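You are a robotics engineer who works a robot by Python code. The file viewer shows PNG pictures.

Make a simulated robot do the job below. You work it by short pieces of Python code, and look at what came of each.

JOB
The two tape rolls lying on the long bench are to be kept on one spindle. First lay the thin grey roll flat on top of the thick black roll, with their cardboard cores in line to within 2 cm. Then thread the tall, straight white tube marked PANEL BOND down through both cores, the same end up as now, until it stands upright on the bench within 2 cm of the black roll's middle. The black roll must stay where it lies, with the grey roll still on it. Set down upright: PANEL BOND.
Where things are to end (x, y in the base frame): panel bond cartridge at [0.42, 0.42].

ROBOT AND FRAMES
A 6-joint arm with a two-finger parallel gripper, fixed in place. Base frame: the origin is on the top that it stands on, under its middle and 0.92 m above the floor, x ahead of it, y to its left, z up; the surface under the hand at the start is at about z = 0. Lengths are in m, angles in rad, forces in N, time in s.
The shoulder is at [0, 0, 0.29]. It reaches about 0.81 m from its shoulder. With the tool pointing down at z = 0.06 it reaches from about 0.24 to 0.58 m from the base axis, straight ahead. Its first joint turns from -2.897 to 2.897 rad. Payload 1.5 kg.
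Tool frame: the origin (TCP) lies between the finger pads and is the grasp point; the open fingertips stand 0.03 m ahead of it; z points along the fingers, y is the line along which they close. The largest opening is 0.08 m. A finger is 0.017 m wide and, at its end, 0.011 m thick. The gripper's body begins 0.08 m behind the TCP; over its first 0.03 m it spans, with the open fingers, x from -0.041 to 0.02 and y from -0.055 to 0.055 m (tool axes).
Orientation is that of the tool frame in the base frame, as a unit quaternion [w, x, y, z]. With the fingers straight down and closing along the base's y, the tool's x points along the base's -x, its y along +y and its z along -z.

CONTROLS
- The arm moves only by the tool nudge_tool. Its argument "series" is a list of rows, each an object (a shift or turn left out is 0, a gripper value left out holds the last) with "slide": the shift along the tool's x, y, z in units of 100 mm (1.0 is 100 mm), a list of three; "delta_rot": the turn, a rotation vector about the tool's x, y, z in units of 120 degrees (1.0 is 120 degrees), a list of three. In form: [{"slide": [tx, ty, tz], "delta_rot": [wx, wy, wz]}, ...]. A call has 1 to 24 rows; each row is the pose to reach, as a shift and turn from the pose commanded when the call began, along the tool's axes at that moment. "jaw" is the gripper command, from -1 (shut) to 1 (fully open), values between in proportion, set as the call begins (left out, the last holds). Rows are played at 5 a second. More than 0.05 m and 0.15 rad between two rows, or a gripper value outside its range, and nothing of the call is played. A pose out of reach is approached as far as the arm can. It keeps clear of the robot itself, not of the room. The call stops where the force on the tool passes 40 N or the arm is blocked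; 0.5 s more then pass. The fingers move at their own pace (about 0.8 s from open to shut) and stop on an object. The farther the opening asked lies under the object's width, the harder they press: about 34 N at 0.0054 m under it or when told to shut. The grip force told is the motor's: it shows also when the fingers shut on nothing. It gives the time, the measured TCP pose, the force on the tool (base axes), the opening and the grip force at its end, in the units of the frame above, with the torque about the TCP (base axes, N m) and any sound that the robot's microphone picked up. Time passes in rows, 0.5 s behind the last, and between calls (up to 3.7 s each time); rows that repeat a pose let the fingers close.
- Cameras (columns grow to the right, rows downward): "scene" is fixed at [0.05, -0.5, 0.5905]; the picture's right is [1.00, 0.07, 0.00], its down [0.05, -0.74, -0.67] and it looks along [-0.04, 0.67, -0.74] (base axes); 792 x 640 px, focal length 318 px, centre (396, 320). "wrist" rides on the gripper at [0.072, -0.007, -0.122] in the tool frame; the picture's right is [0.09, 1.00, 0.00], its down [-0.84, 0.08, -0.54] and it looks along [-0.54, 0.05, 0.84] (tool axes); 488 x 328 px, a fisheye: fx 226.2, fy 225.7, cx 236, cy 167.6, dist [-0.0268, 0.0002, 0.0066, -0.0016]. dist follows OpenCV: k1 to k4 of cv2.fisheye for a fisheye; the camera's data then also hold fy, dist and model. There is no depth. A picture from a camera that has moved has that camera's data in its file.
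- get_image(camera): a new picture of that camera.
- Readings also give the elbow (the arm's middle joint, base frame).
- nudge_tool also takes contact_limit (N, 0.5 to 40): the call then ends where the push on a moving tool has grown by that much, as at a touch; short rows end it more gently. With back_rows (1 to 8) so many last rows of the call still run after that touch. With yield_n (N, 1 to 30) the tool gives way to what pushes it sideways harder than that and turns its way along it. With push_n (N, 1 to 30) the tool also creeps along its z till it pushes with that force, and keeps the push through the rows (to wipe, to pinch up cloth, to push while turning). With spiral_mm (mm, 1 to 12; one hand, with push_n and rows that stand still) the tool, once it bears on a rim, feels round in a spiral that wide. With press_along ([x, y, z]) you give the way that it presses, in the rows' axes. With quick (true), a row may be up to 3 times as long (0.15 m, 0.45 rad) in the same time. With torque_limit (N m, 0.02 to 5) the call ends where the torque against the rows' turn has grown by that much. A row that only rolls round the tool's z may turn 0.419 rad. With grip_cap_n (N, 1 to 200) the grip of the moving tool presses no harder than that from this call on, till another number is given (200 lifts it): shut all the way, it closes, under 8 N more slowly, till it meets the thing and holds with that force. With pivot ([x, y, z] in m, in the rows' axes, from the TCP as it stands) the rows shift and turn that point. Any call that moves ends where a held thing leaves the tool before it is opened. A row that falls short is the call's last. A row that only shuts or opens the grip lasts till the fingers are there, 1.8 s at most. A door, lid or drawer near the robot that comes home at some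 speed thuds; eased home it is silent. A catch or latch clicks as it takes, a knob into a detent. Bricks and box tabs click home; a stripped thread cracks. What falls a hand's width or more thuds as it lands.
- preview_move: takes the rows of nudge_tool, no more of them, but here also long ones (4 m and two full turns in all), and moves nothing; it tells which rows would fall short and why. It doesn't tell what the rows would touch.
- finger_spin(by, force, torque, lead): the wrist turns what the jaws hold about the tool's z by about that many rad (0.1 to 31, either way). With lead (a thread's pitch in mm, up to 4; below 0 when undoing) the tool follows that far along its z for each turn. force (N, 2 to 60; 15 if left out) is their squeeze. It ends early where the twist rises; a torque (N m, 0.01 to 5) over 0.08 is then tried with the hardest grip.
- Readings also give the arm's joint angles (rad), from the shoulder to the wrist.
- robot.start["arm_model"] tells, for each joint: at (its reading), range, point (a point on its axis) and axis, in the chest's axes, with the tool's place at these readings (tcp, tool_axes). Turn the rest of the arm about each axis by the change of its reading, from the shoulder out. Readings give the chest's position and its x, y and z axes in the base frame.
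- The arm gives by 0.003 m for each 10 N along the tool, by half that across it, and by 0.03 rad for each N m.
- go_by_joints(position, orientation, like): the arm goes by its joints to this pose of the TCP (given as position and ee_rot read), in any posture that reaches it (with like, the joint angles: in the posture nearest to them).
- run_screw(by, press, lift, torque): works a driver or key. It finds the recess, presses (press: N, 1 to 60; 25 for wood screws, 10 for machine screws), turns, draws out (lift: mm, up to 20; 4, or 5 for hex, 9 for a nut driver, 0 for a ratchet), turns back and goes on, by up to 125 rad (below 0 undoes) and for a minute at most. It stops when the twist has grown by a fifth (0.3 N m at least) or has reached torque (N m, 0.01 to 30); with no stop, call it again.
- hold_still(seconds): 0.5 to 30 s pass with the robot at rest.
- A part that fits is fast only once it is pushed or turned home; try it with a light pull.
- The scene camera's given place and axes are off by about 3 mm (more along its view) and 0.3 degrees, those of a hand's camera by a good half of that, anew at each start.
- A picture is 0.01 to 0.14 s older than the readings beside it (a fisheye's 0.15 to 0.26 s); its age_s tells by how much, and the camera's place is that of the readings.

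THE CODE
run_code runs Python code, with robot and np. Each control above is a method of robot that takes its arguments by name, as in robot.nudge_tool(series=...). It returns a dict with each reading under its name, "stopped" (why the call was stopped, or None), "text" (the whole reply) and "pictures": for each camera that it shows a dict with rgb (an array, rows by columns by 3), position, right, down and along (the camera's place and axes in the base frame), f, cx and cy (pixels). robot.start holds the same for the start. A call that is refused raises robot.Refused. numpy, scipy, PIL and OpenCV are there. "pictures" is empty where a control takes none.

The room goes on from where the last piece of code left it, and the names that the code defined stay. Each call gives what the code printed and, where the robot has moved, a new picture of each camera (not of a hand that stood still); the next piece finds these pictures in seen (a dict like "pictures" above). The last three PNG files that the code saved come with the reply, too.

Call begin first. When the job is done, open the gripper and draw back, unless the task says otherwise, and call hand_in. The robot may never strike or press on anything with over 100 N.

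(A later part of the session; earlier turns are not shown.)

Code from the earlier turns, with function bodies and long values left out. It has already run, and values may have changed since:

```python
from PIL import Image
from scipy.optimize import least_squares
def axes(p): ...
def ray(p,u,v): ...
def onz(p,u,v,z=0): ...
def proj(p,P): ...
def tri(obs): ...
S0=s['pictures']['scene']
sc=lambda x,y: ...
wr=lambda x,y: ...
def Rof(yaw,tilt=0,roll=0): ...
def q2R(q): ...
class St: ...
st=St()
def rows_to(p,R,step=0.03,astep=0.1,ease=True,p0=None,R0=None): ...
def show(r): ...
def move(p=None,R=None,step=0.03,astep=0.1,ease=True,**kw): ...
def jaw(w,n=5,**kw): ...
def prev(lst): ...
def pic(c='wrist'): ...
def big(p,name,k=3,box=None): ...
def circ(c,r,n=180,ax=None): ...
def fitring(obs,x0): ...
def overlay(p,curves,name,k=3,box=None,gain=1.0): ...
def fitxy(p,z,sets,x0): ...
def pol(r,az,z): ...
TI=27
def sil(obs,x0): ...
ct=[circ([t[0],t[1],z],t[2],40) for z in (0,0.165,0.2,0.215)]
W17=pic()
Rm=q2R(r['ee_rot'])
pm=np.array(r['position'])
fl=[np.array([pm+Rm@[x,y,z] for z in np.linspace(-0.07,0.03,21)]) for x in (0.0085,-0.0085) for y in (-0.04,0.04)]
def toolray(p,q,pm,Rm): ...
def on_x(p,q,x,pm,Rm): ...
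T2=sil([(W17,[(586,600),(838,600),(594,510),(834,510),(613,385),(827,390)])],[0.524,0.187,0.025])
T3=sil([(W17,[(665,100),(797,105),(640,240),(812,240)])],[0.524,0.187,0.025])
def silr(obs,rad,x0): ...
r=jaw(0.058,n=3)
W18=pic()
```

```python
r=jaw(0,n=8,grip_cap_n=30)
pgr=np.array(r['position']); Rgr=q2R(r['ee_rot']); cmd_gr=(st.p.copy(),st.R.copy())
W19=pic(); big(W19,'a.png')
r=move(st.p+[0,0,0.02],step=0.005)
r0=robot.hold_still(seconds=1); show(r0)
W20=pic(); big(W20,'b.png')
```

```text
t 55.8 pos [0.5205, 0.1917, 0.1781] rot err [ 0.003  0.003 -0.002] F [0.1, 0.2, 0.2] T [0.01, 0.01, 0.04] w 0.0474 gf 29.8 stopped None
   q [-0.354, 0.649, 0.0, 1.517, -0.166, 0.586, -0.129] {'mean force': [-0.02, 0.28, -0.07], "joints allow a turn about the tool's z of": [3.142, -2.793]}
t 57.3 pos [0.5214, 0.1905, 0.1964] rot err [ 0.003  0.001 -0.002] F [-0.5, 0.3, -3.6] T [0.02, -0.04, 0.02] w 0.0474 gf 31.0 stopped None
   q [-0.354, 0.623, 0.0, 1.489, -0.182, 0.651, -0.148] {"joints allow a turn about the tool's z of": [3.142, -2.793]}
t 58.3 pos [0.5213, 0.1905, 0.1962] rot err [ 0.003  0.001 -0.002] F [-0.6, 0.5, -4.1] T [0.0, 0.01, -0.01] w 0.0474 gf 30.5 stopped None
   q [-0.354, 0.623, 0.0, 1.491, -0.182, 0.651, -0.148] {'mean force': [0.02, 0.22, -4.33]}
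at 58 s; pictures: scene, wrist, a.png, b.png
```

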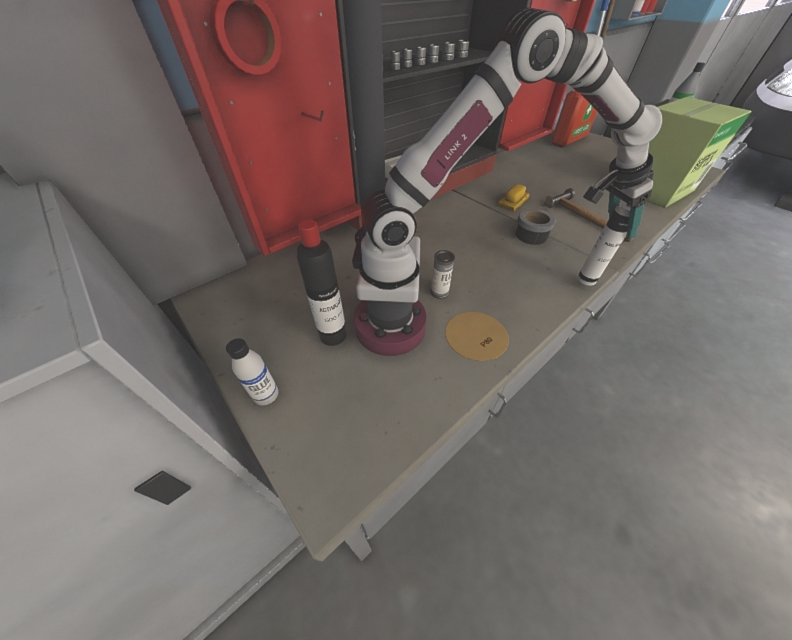

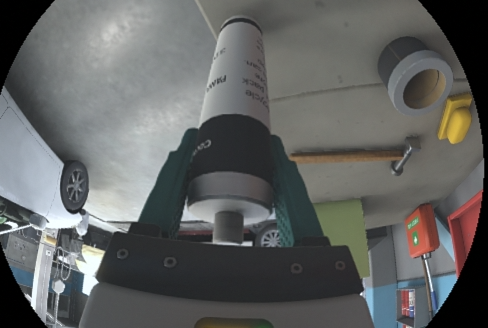

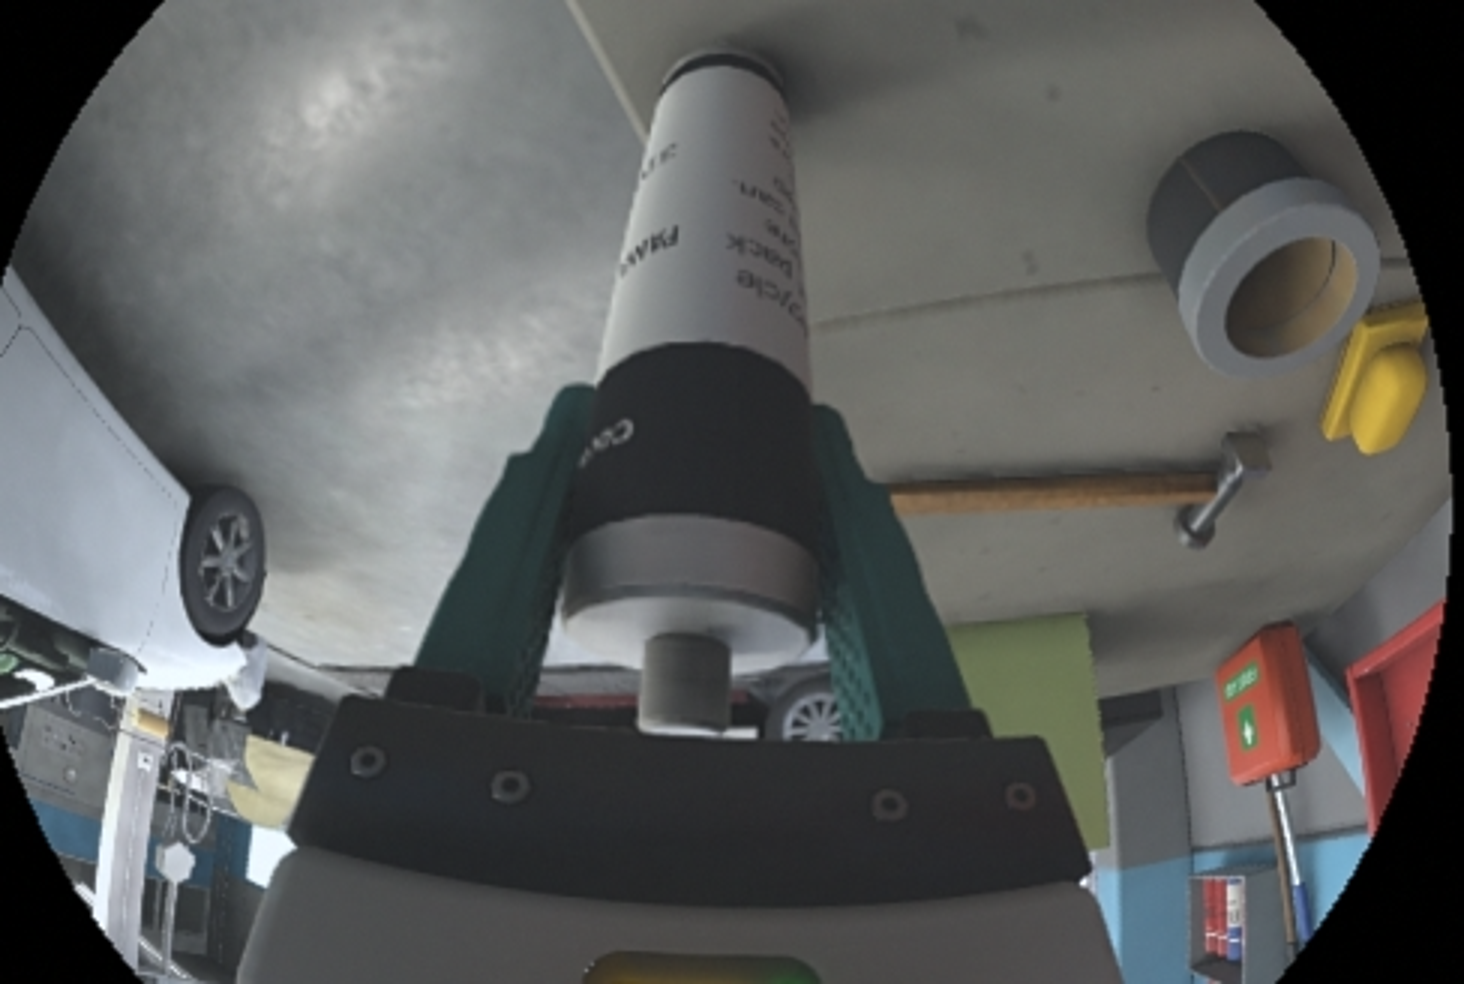

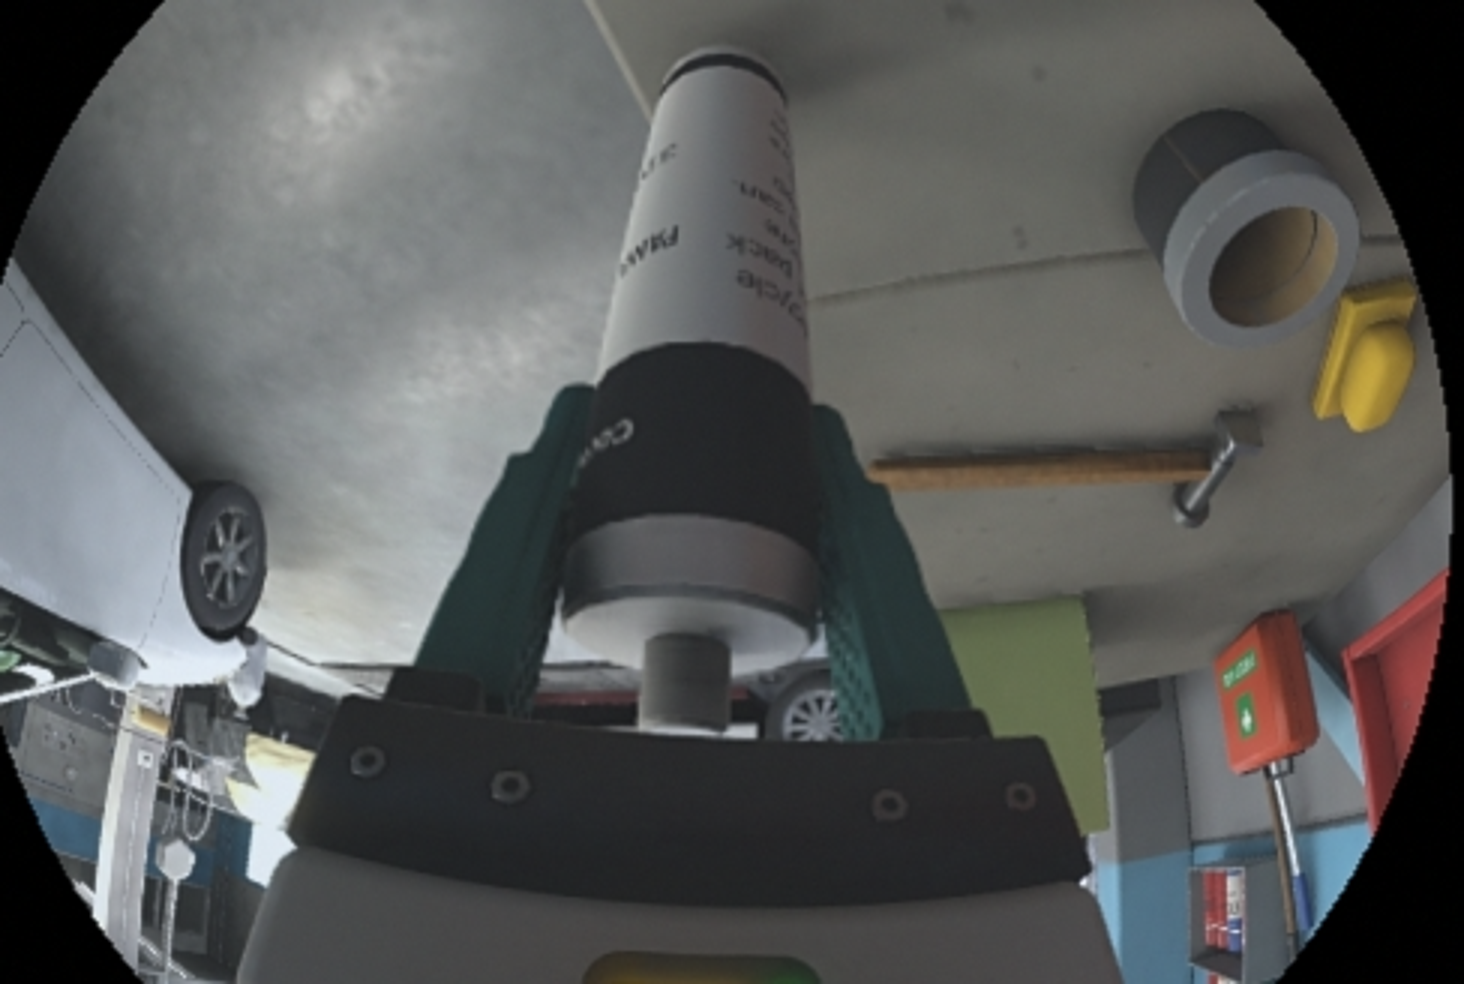

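```python
r=move([st.p[0]-0.003,st.p[1]+0.003,0.278],step=0.012)
C=np.array([0.4225,0.420,0])
r=move(C+[0,0,0.278],Rof(44.8,TI),step=0.016)
r0=robot.hold_still(seconds=1); show(r0)
W21=pic(); 
CC=np.array([0.4254,0.4194])
cc=[circ([*CC,0.067],0.0378,60),circ([*CC,0.067],0.054,60)]
overlay(W21,cc,'a.png',gain=1.3)
big(pic('scene'),'c.png',k=6,box=(480,110,630,270))
```

```text
t 60.8 pos [0.5196, 0.195, 0.2774] rot err [ 0.003  0.001 -0.002] F [-1.2, 0.1, -4.3] T [0.02, -0.01, -0.01] w 0.0474 gf 30.1 stopped None
   q [-0.363, 0.529, 0.0, 1.346, -0.262, 0.932, -0.22] {"joints allow a turn about the tool's z of": [3.142, -2.793]}
t 65.9 pos [0.4231, 0.422, 0.2777] rot err [ 0.001  0.007 -0.001] F [0.1, 0.2, -4.1] T [-0.02, -0.02, 0.0] w 0.0474 gf 29.9 stopped None
   q [-0.784, 0.695, 0.0, 1.063, -0.291, 1.073, -0.288] {"joints allow a turn about the tool's z of": [3.316, -2.618]}
t 66.9 pos [0.4232, 0.4219, 0.2779] rot err [ 0.     0.004 -0.001] F [0.7, -0.1, -4.1] T [0.05, -0.01, -0.02] w 0.0474 gf 29.9 stopped None
   q [-0.784, 0.695, 0.0, 1.063, -0.29, 1.073, -0.288] {'mean force': [-0.32, -0.08, -4.02]}
at 67 s; pictures: scene, wrist, a.png, c.png
```

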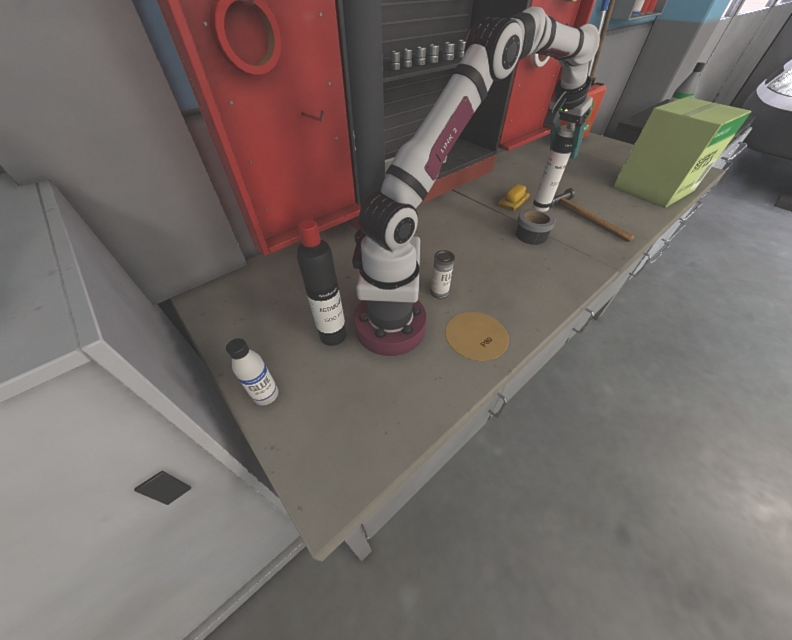

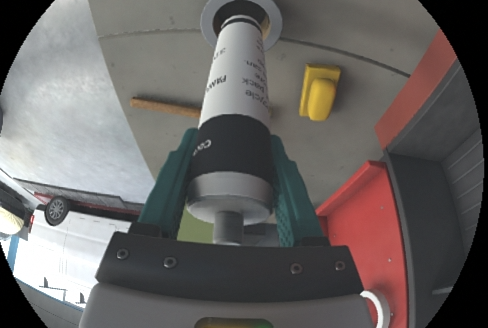

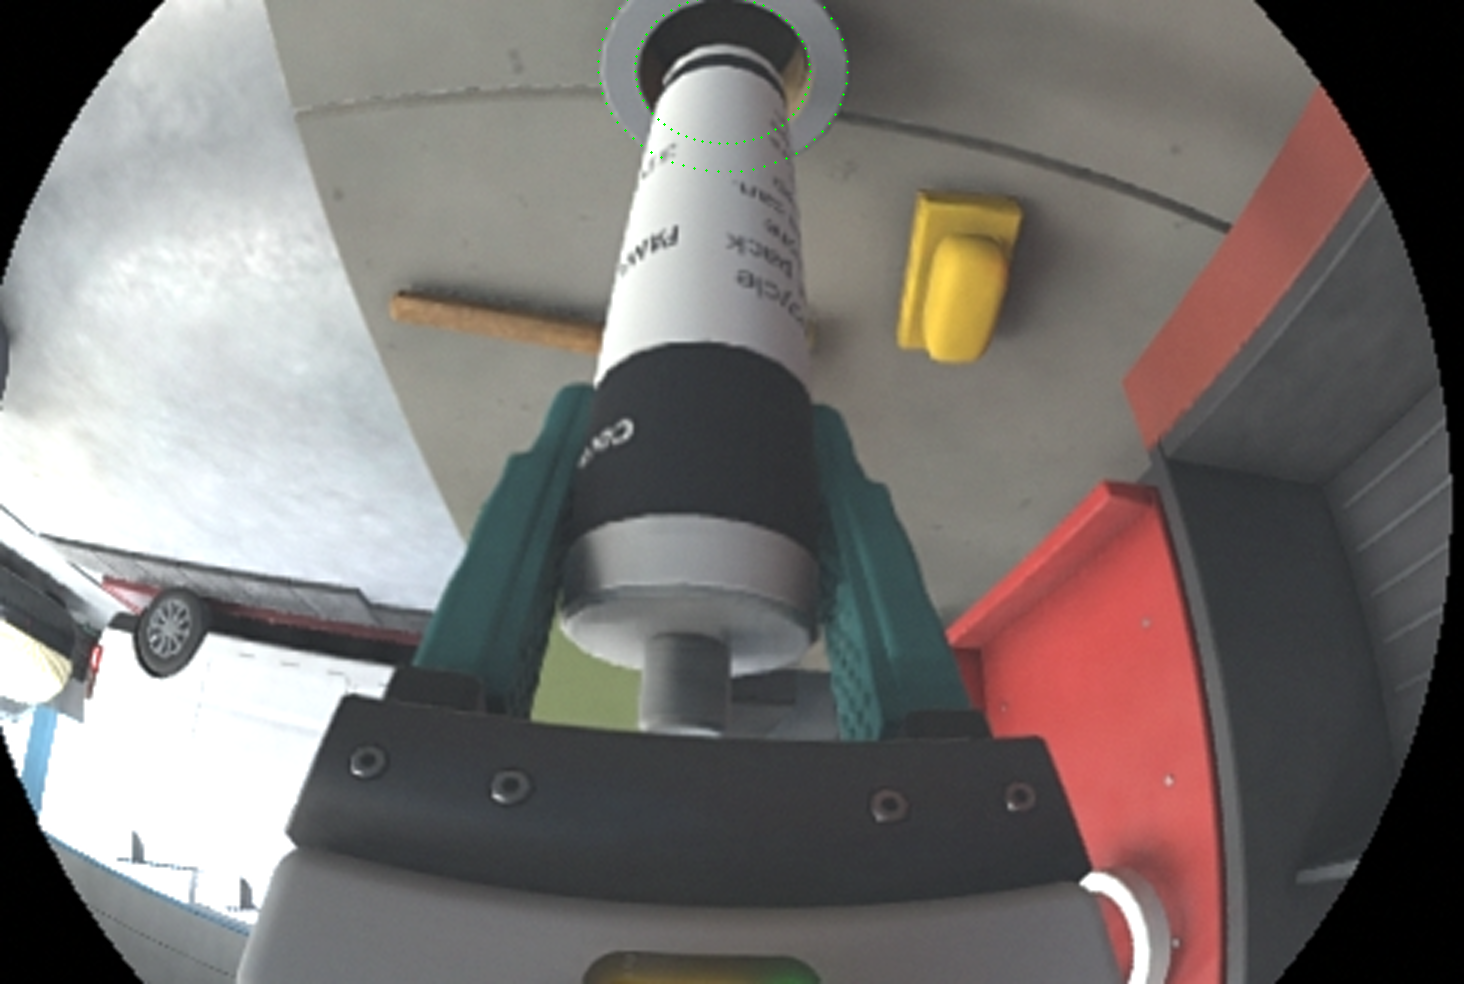

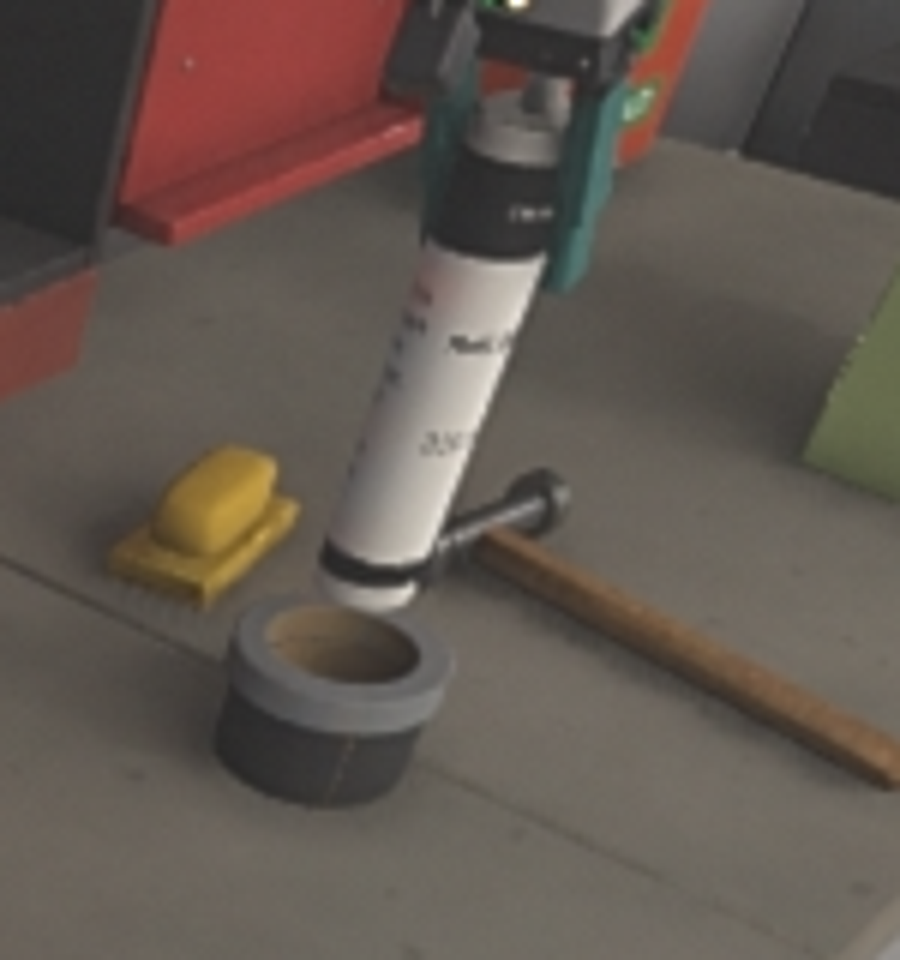

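```python
r=move(st.p+[0,0,-0.028],step=0.006,contact_limit=3)
W22=pic(); 
overlay(W22,[],'a.png',k=6,box=(170,0,320,100),gain=1.3)
big(pic('scene'),'c.png',k=8,box=(490,160,590,260))
zb=r['position'][2]-0.178
print(zb,fitxy(W22,zb,[(0.0245,0,[(720,46),(690,53),(755,54)])],[.425,.42]))
```

```text
t 68.9 pos [0.4229, 0.4195, 0.2503] rot err [ 0.     0.004 -0.001] F [0.4, 0.4, -4.3] T [0.04, -0.04, -0.02] w 0.0474 gf 30.6 stopped None
   q [-0.782, 0.705, 0.0, 1.145, -0.255, 0.962, -0.257] {"joints allow a turn about the tool's z of": [3.142, -2.618]}
0.07230000000000003 (array([0.4239, 0.4164]), array([-0.0001,  0.    ,  0.    ]))
at 69 s; pictures: scene, wrist, a.png, c.png
```

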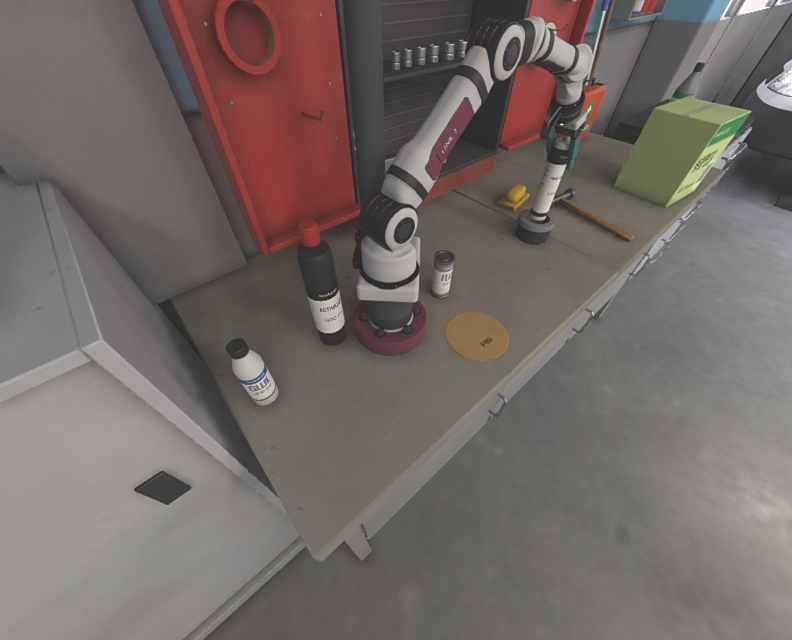

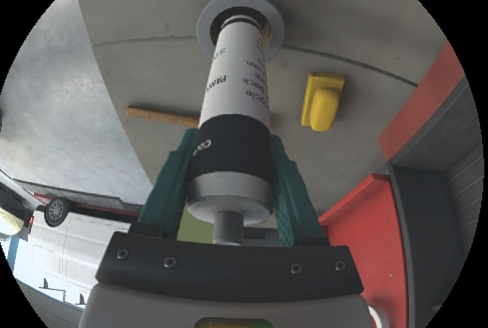

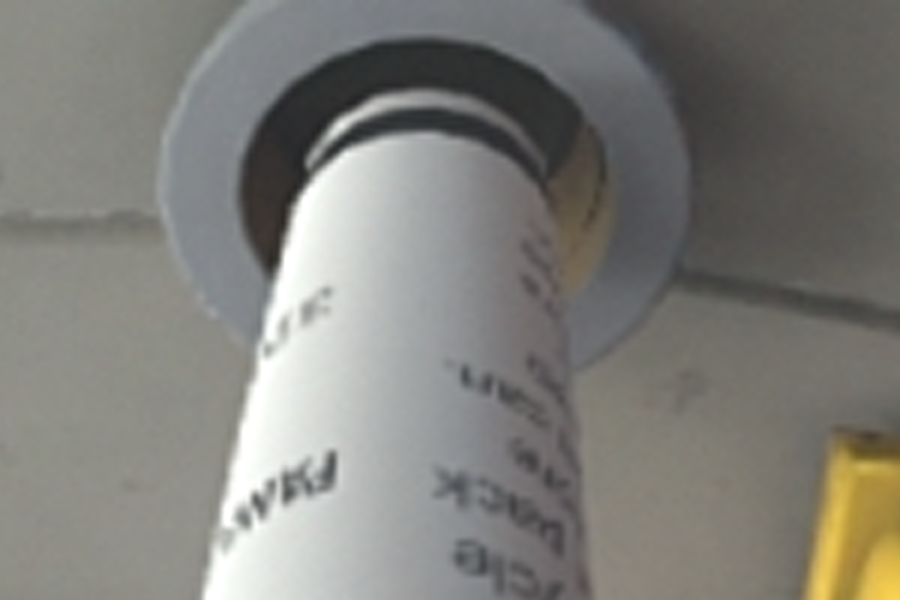

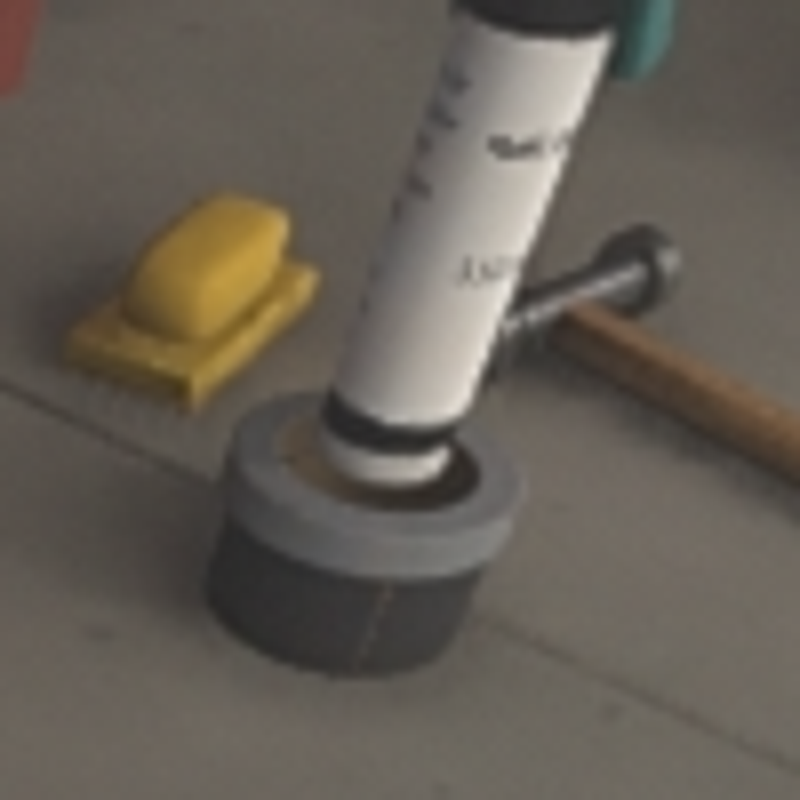

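```python
r=move(st.p+[0.0007,0.0015,-0.063],step=0.007,contact_limit=3)
if not r['stopped']:
    r=move([st.p[0],st.p[1],0.173],step=0.001,ease=False,contact_limit=5)
r0=robot.hold_still(seconds=1); show(r0)
W23=pic(); 
overlay(W23,[],'a.png',gain=1.3)
big(pic('scene'),'c.png',k=6,box=(480,110,630,270))
```

```text
t 72.5 pos [0.423, 0.4219, 0.1873] rot err [-0.001  0.006 -0.001] F [0.7, 0.4, -3.7] T [0.05, -0.04, 0.02] w 0.0474 gf 30.6 stopped None
   q [-0.784, 0.777, 0.0, 1.246, -0.199, 0.757, -0.195] {"joints allow a turn about the tool's z of": [3.142, -2.793]}
!! short/stop: t: 75.9
position: [0.4235, 0.4209, 0.1783]
ee_rot: [0.213, -0.371, 0.899, 0.088]
force: [-0.7, -0.3, -2.9]
ft_torque: [-0.03, 0.0, 0.02]
width: 0.0474
gripper_force: 30.2
joint angles: [-0.784, 0.789, 0.0, 1.258, -0.192, 0.73, -0.187]
elbow: [0.1662, 0.166, 0.4805]
joints allow a turn about the tool's z of: [3.142, -2.793]
chest position: [0.0004, 0.0003, 0.2903]
chest axes: [[1.0, 0.0, 0.0], [0.0, 1.0, 0.0], [0.0, 0.0, 1.0]]
stopped in row 14: the force on the tool changed by as much as was asked; the commanded pose now lies on the row's line, as far along as the tool got
t 75.9 pos [0.4235, 0.4209, 0.1783] rot err [0. 0. 0.] F [-0.7, -0.3, -2.9] T [-0.03, 0.0, 0.02] w 0.0474 gf 30.2 stopped stopped in row 14: the force on the tool changed by as much as was asked; the commanded pose now lies on the row's line, as far along as the tool got
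   q [-0.784, 0.789, 0.0, 1.258, -0.192, 0.73, -0.187] {"joints allow a turn about the tool's z of": [3.142, -2.793], 'stopped in row 14': "the force on the tool changed by as much as was asked; the commanded pose now lies on the row's line, as far along as the tool got"}
t 76.9 pos [0.4235, 0.4209, 0.1783] rot err [0. 0. 0.] F [-0.6, 0.0, -3.0] T [-0.02, -0.02, 0.0] w 0.0474 gf 30.4 stopped None
   q [-0.784, 0.789, 0.0, 1.257, -0.192, 0.731, -0.187] {'mean force': [-0.29, -0.14, -3.29]}
at 77 s; pictures: scene, wrist, a.png, c.png
```

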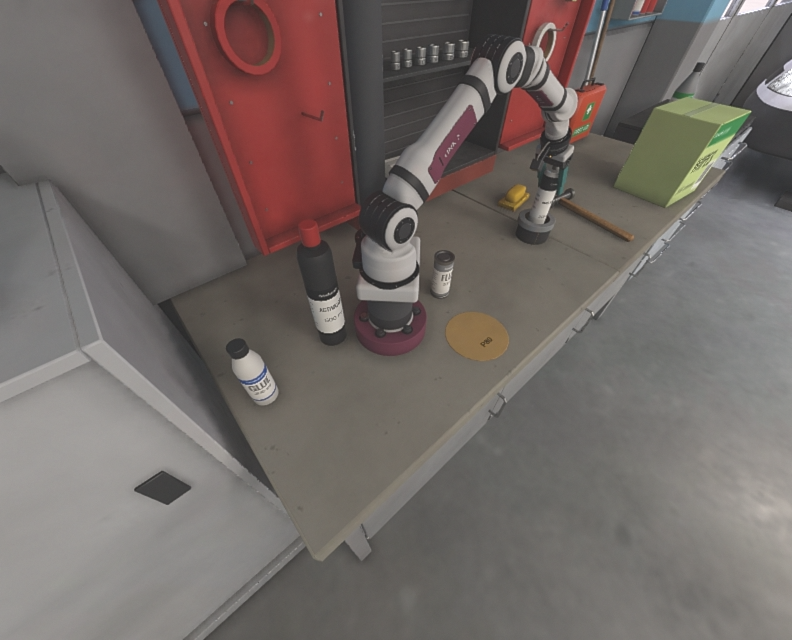

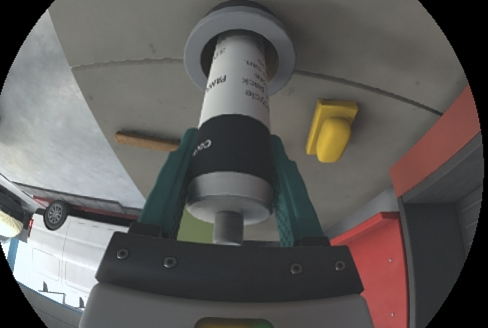

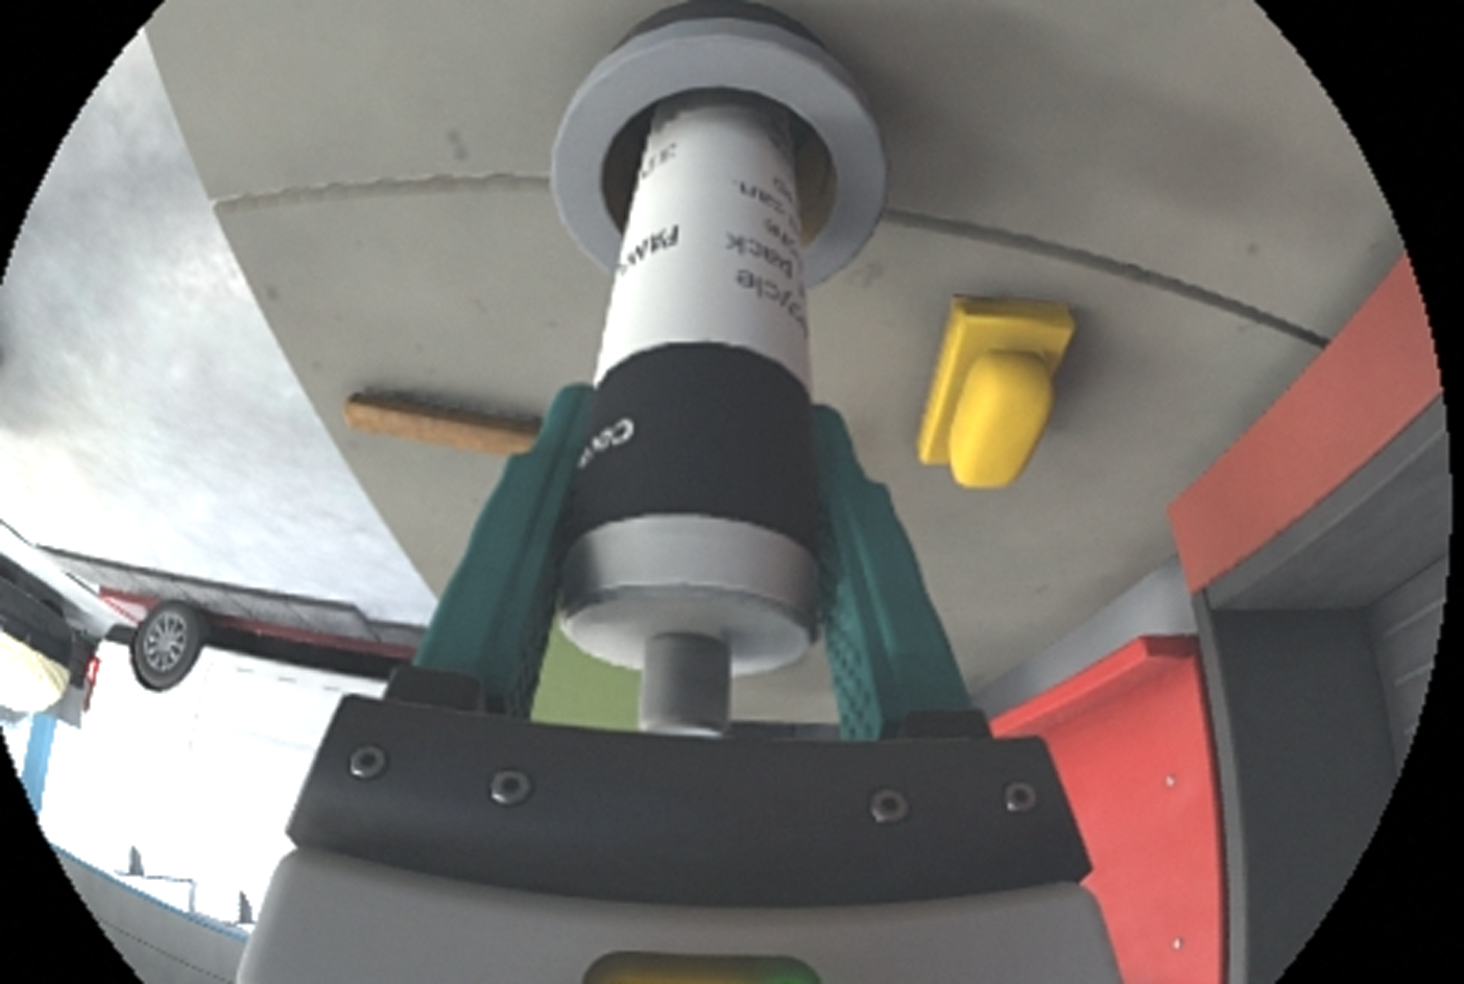

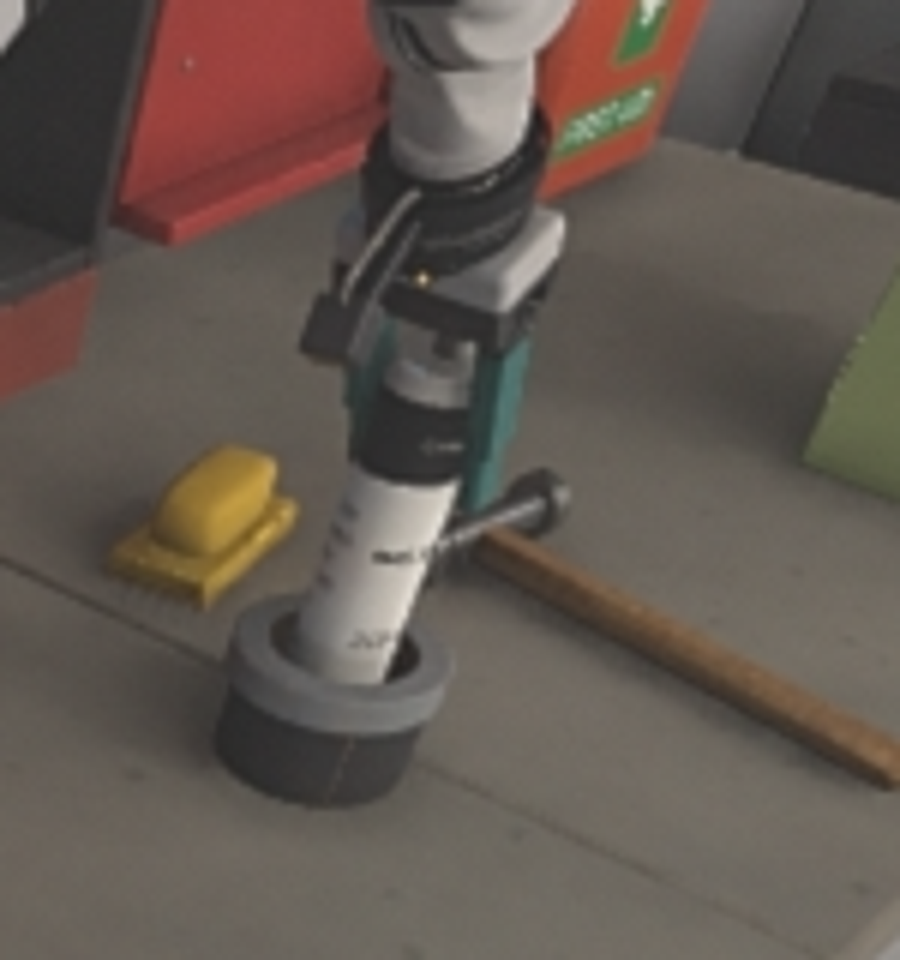

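```python
r=move(st.p+[0,0,-0.001],step=0.0005,ease=False)
r0=robot.hold_still(seconds=1); show(r0)
if r0['mean force'][2]<-2:
    r=move(st.p+[0,0,-0.0007],step=0.0005,ease=False)
    r0=robot.hold_still(seconds=1); show(r0)
r=jaw(0.055,n=6)
r=jaw(0.08,n=5)
W24=pic(); overlay(W24,[],'a.png',gain=1.3)
```

```text
t 77.5 pos [0.4236, 0.421, 0.1783] rot err [0. 0. 0.] F [-1.3, -0.9, -0.3] T [-0.04, 0.04, 0.0] w 0.0474 gf 30.2 stopped None
   q [-0.784, 0.791, 0.0, 1.255, -0.192, 0.731, -0.187] {"joints allow a turn about the tool's z of": [3.142, -2.793]}
t 78.5 pos [0.4235, 0.4209, 0.1783] rot err [0. 0. 0.] F [0.1, 1.1, -0.7] T [0.0, -0.01, -0.01] w 0.0474 gf 30.3 stopped None
   q [-0.784, 0.789, 0.0, 1.257, -0.192, 0.73, -0.187] {'mean force': [-0.49, -0.14, -0.31]}
t 80.5 pos [0.4236, 0.4209, 0.1783] rot err [0. 0. 0.] F [0.0, -0.7, -1.2] T [0.01, -0.03, -0.02] w 0.0552 gf 0.0 stopped None
   q [-0.782, 0.789, 0.0, 1.257, -0.19, 0.731, -0.188] {'mean force': [-0.16, -0.1, -0.36], "joints allow a turn about the tool's z of": [3.142, -2.793]}
t 81.9 pos [0.4236, 0.4209, 0.1782] rot err [0. 0. 0.] F [0.6, -1.1, 0.8] T [-0.01, 0.01, 0.01] w 0.0799 gf 0.0 stopped None
   q [-0.782, 0.789, 0.0, 1.257, -0.19, 0.73, -0.187] {'mean force': [0.05, 0.21, 0.3], "joints allow a turn about the tool's z of": [3.142, -2.793]}
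at 82 s; pictures: scene, wrist, a.png
```

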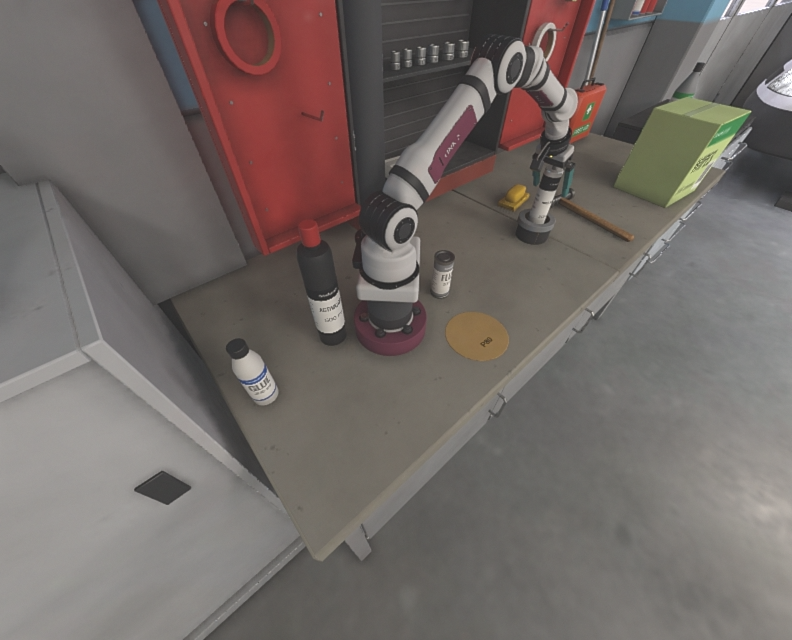

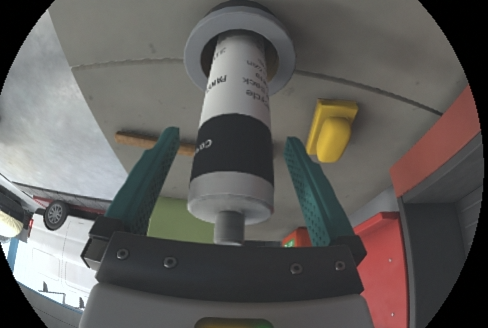

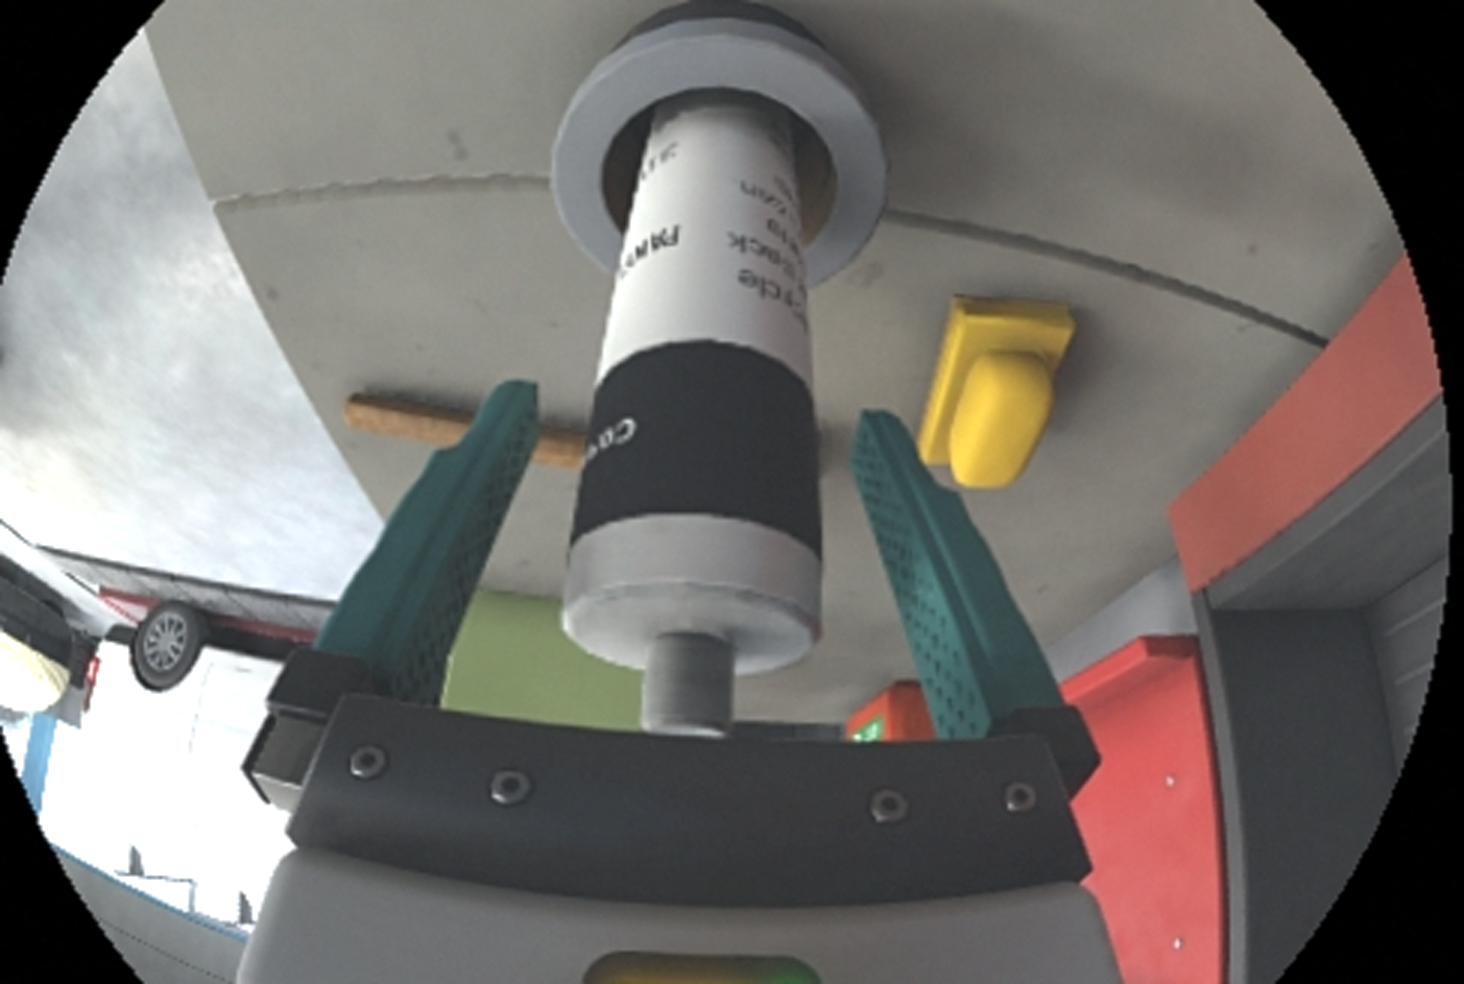

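```python
r=move(pol(0.52,44.8,0.25),st.R,step=0.012)
r=move(pol(0.44,44.8,0.27),Rof(44.8,TI),step=0.02)
W25=pic()
r=move(pol(0.42,22,0.27),Rof(30,TI),step=0.03)
r0=robot.hold_still(seconds=2); show(r0)
W26=pic(); S2=pic('scene')
cc=[circ([0.4245,0.419,0.067],0.054,50),circ([0.4245,0.419,0.0],0.048,50),circ([0.4245,0.419,0.21],0.0245,30),circ([0.4245,0.419,0.067],0.0245,30)]
a=overlay(W25,cc,None,k=4,box=(170,50,310,230),gain=1.3); b_=overlay(W26,cc,None,k=4,box=(260,50,400,230),gain=1.3)
Image.fromarray(np.hstack([a,b_])).save('a.png')
Image.fromarray(np.vstack([S0['rgb'][90:420,200:760],S2['rgb'][90:420,200:760]])).resize((1120,1320),Image.BICUBIC).save('b.png')
```

```text
t 85.2 pos [0.3691, 0.3674, 0.2495] rot err [0. 0. 0.] F [-0.3, 0.4, 0.4] T [-0.02, 0.03, -0.01] w 0.0799 gf 0.0 stopped None
   q [-0.782, 0.442, 0.0, 1.592, -0.195, 0.745, -0.192] {"joints allow a turn about the tool's z of": [3.142, -2.793]}
t 86.9 pos [0.3132, 0.3103, 0.269] rot err [ 0.001 -0.002  0.001] F [0.4, 0.7, -0.3] T [0.0, 0.01, 0.0] w 0.0799 gf 0.1 stopped None
   q [-0.782, 0.169, 0.0, 1.915, -0.176, 0.679, -0.173] {"joints allow a turn about the tool's z of": [3.142, -2.793]}
t 89.1 pos [0.3906, 0.1576, 0.2695] rot err [-0.006 -0.    -0.001] F [0.5, -0.6, 0.3] T [0.0, 0.0, -0.02] w 0.0799 gf 0.1 stopped None
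   q [-0.333, 0.113, 0.0, 1.984, -0.009, 0.682, -0.487] {"joints allow a turn about the tool's z of": [3.491, -2.443]}
t 91.1 pos [0.3904, 0.1577, 0.2694] rot err [-0.004  0.    -0.002] F [0.2, -0.6, 1.2] T [-0.03, 0.0, 0.03] w 0.0799 gf 0.0 stopped None
   q [-0.335, 0.113, 0.0, 1.984, -0.012, 0.681, -0.48] {'mean force': [0.11, 0.05, 0.04]}
at 91 s; pictures: scene, wrist, a.png, b.png
```

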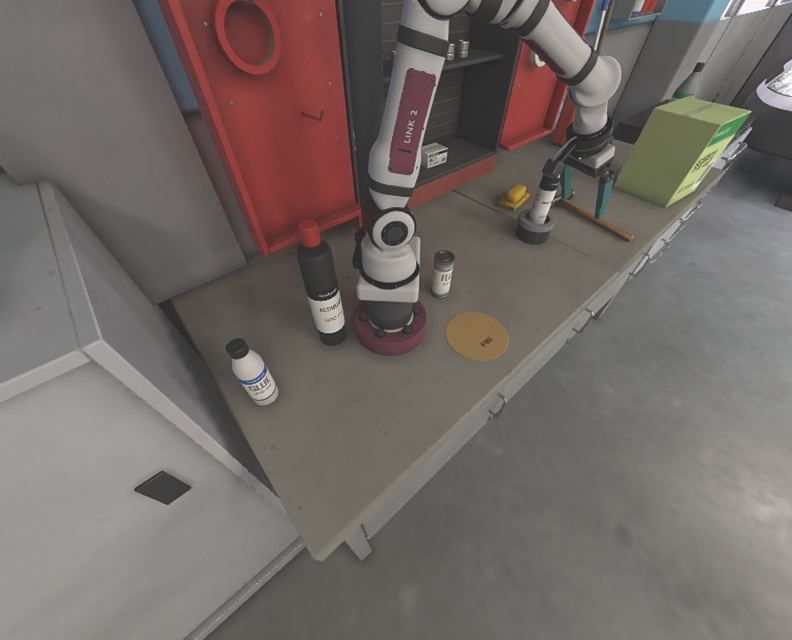

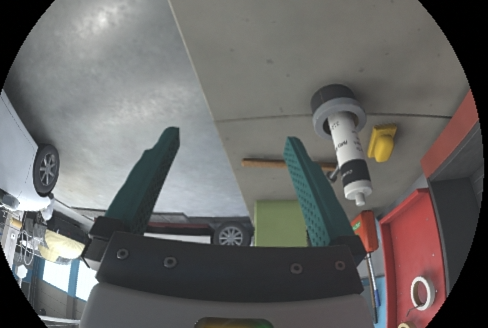

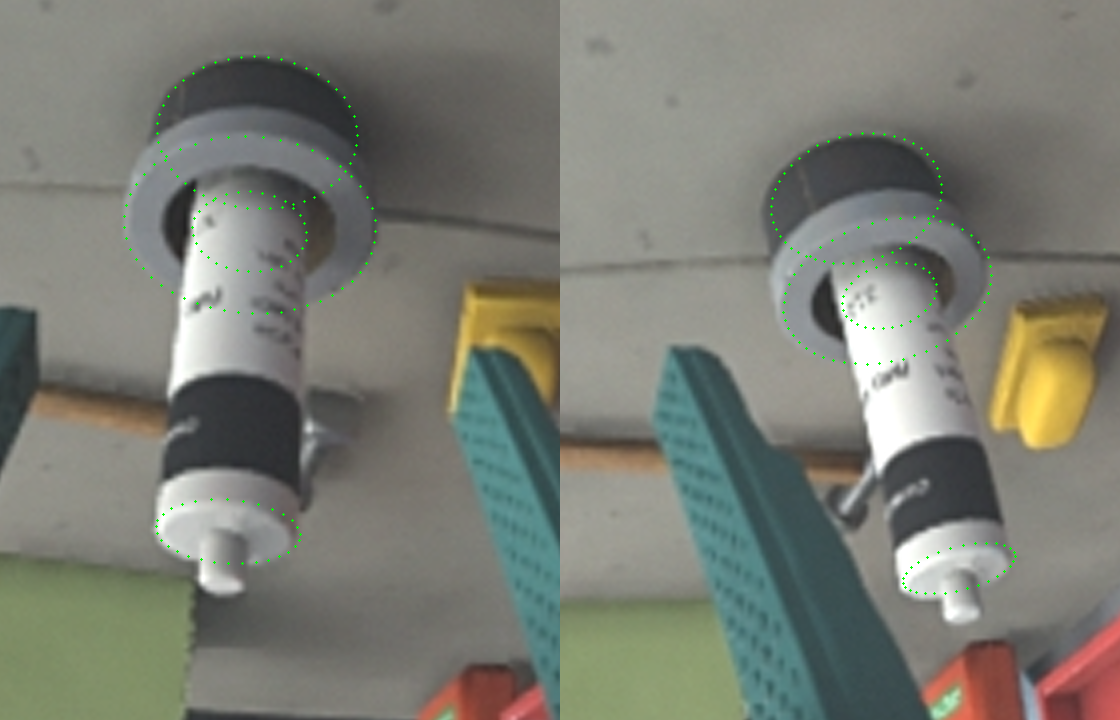

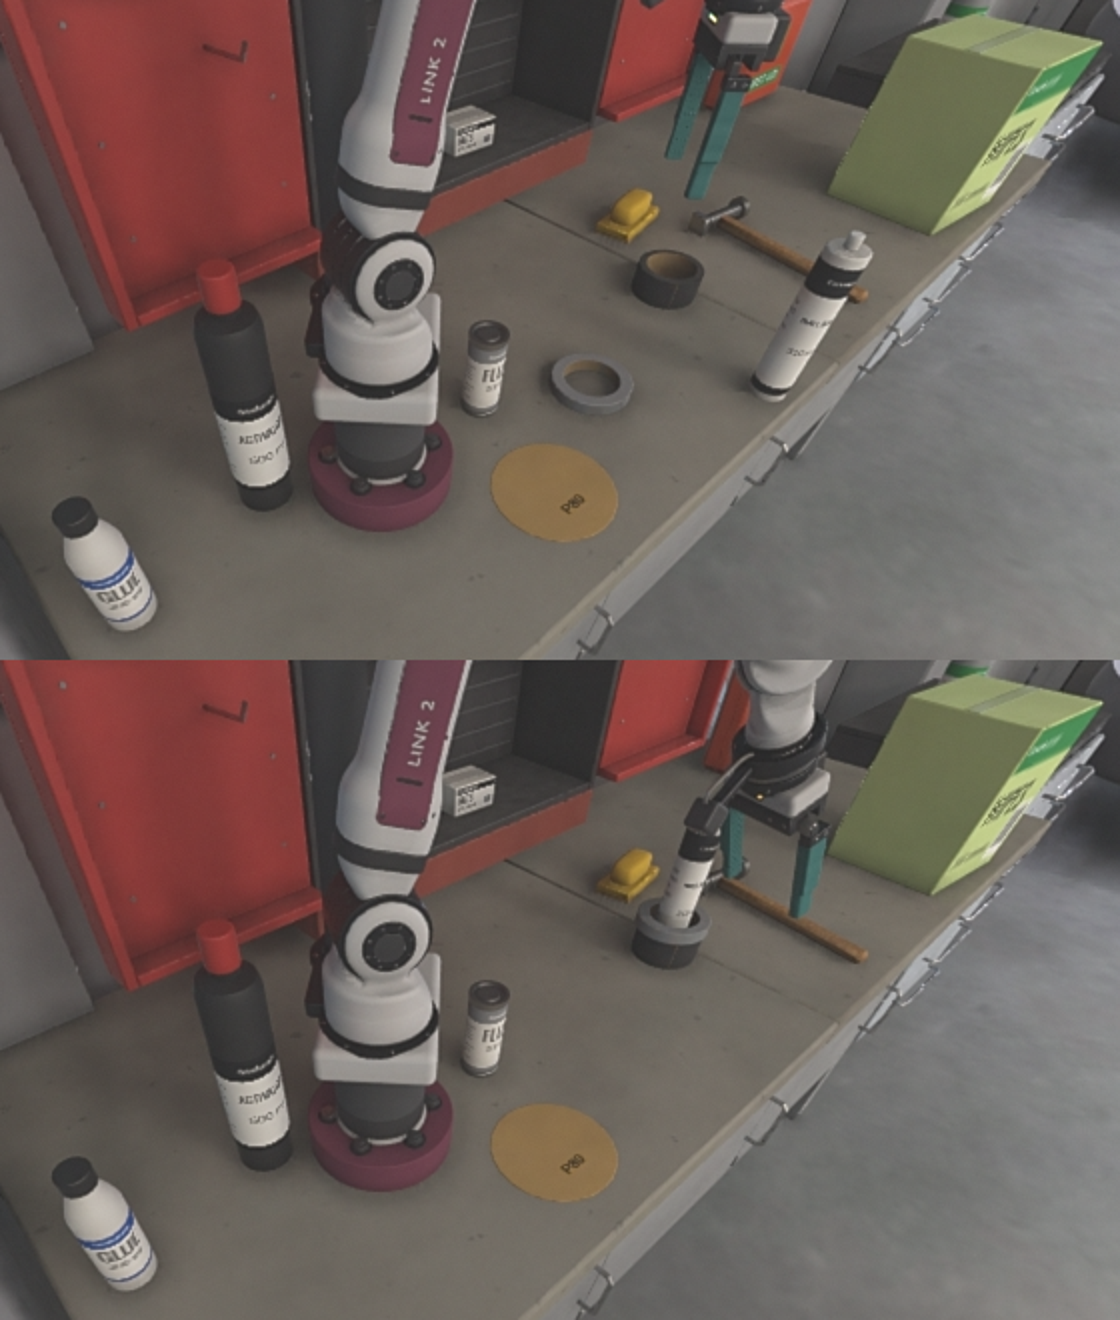

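Request:
hand_in()

```text
Handed in.
```

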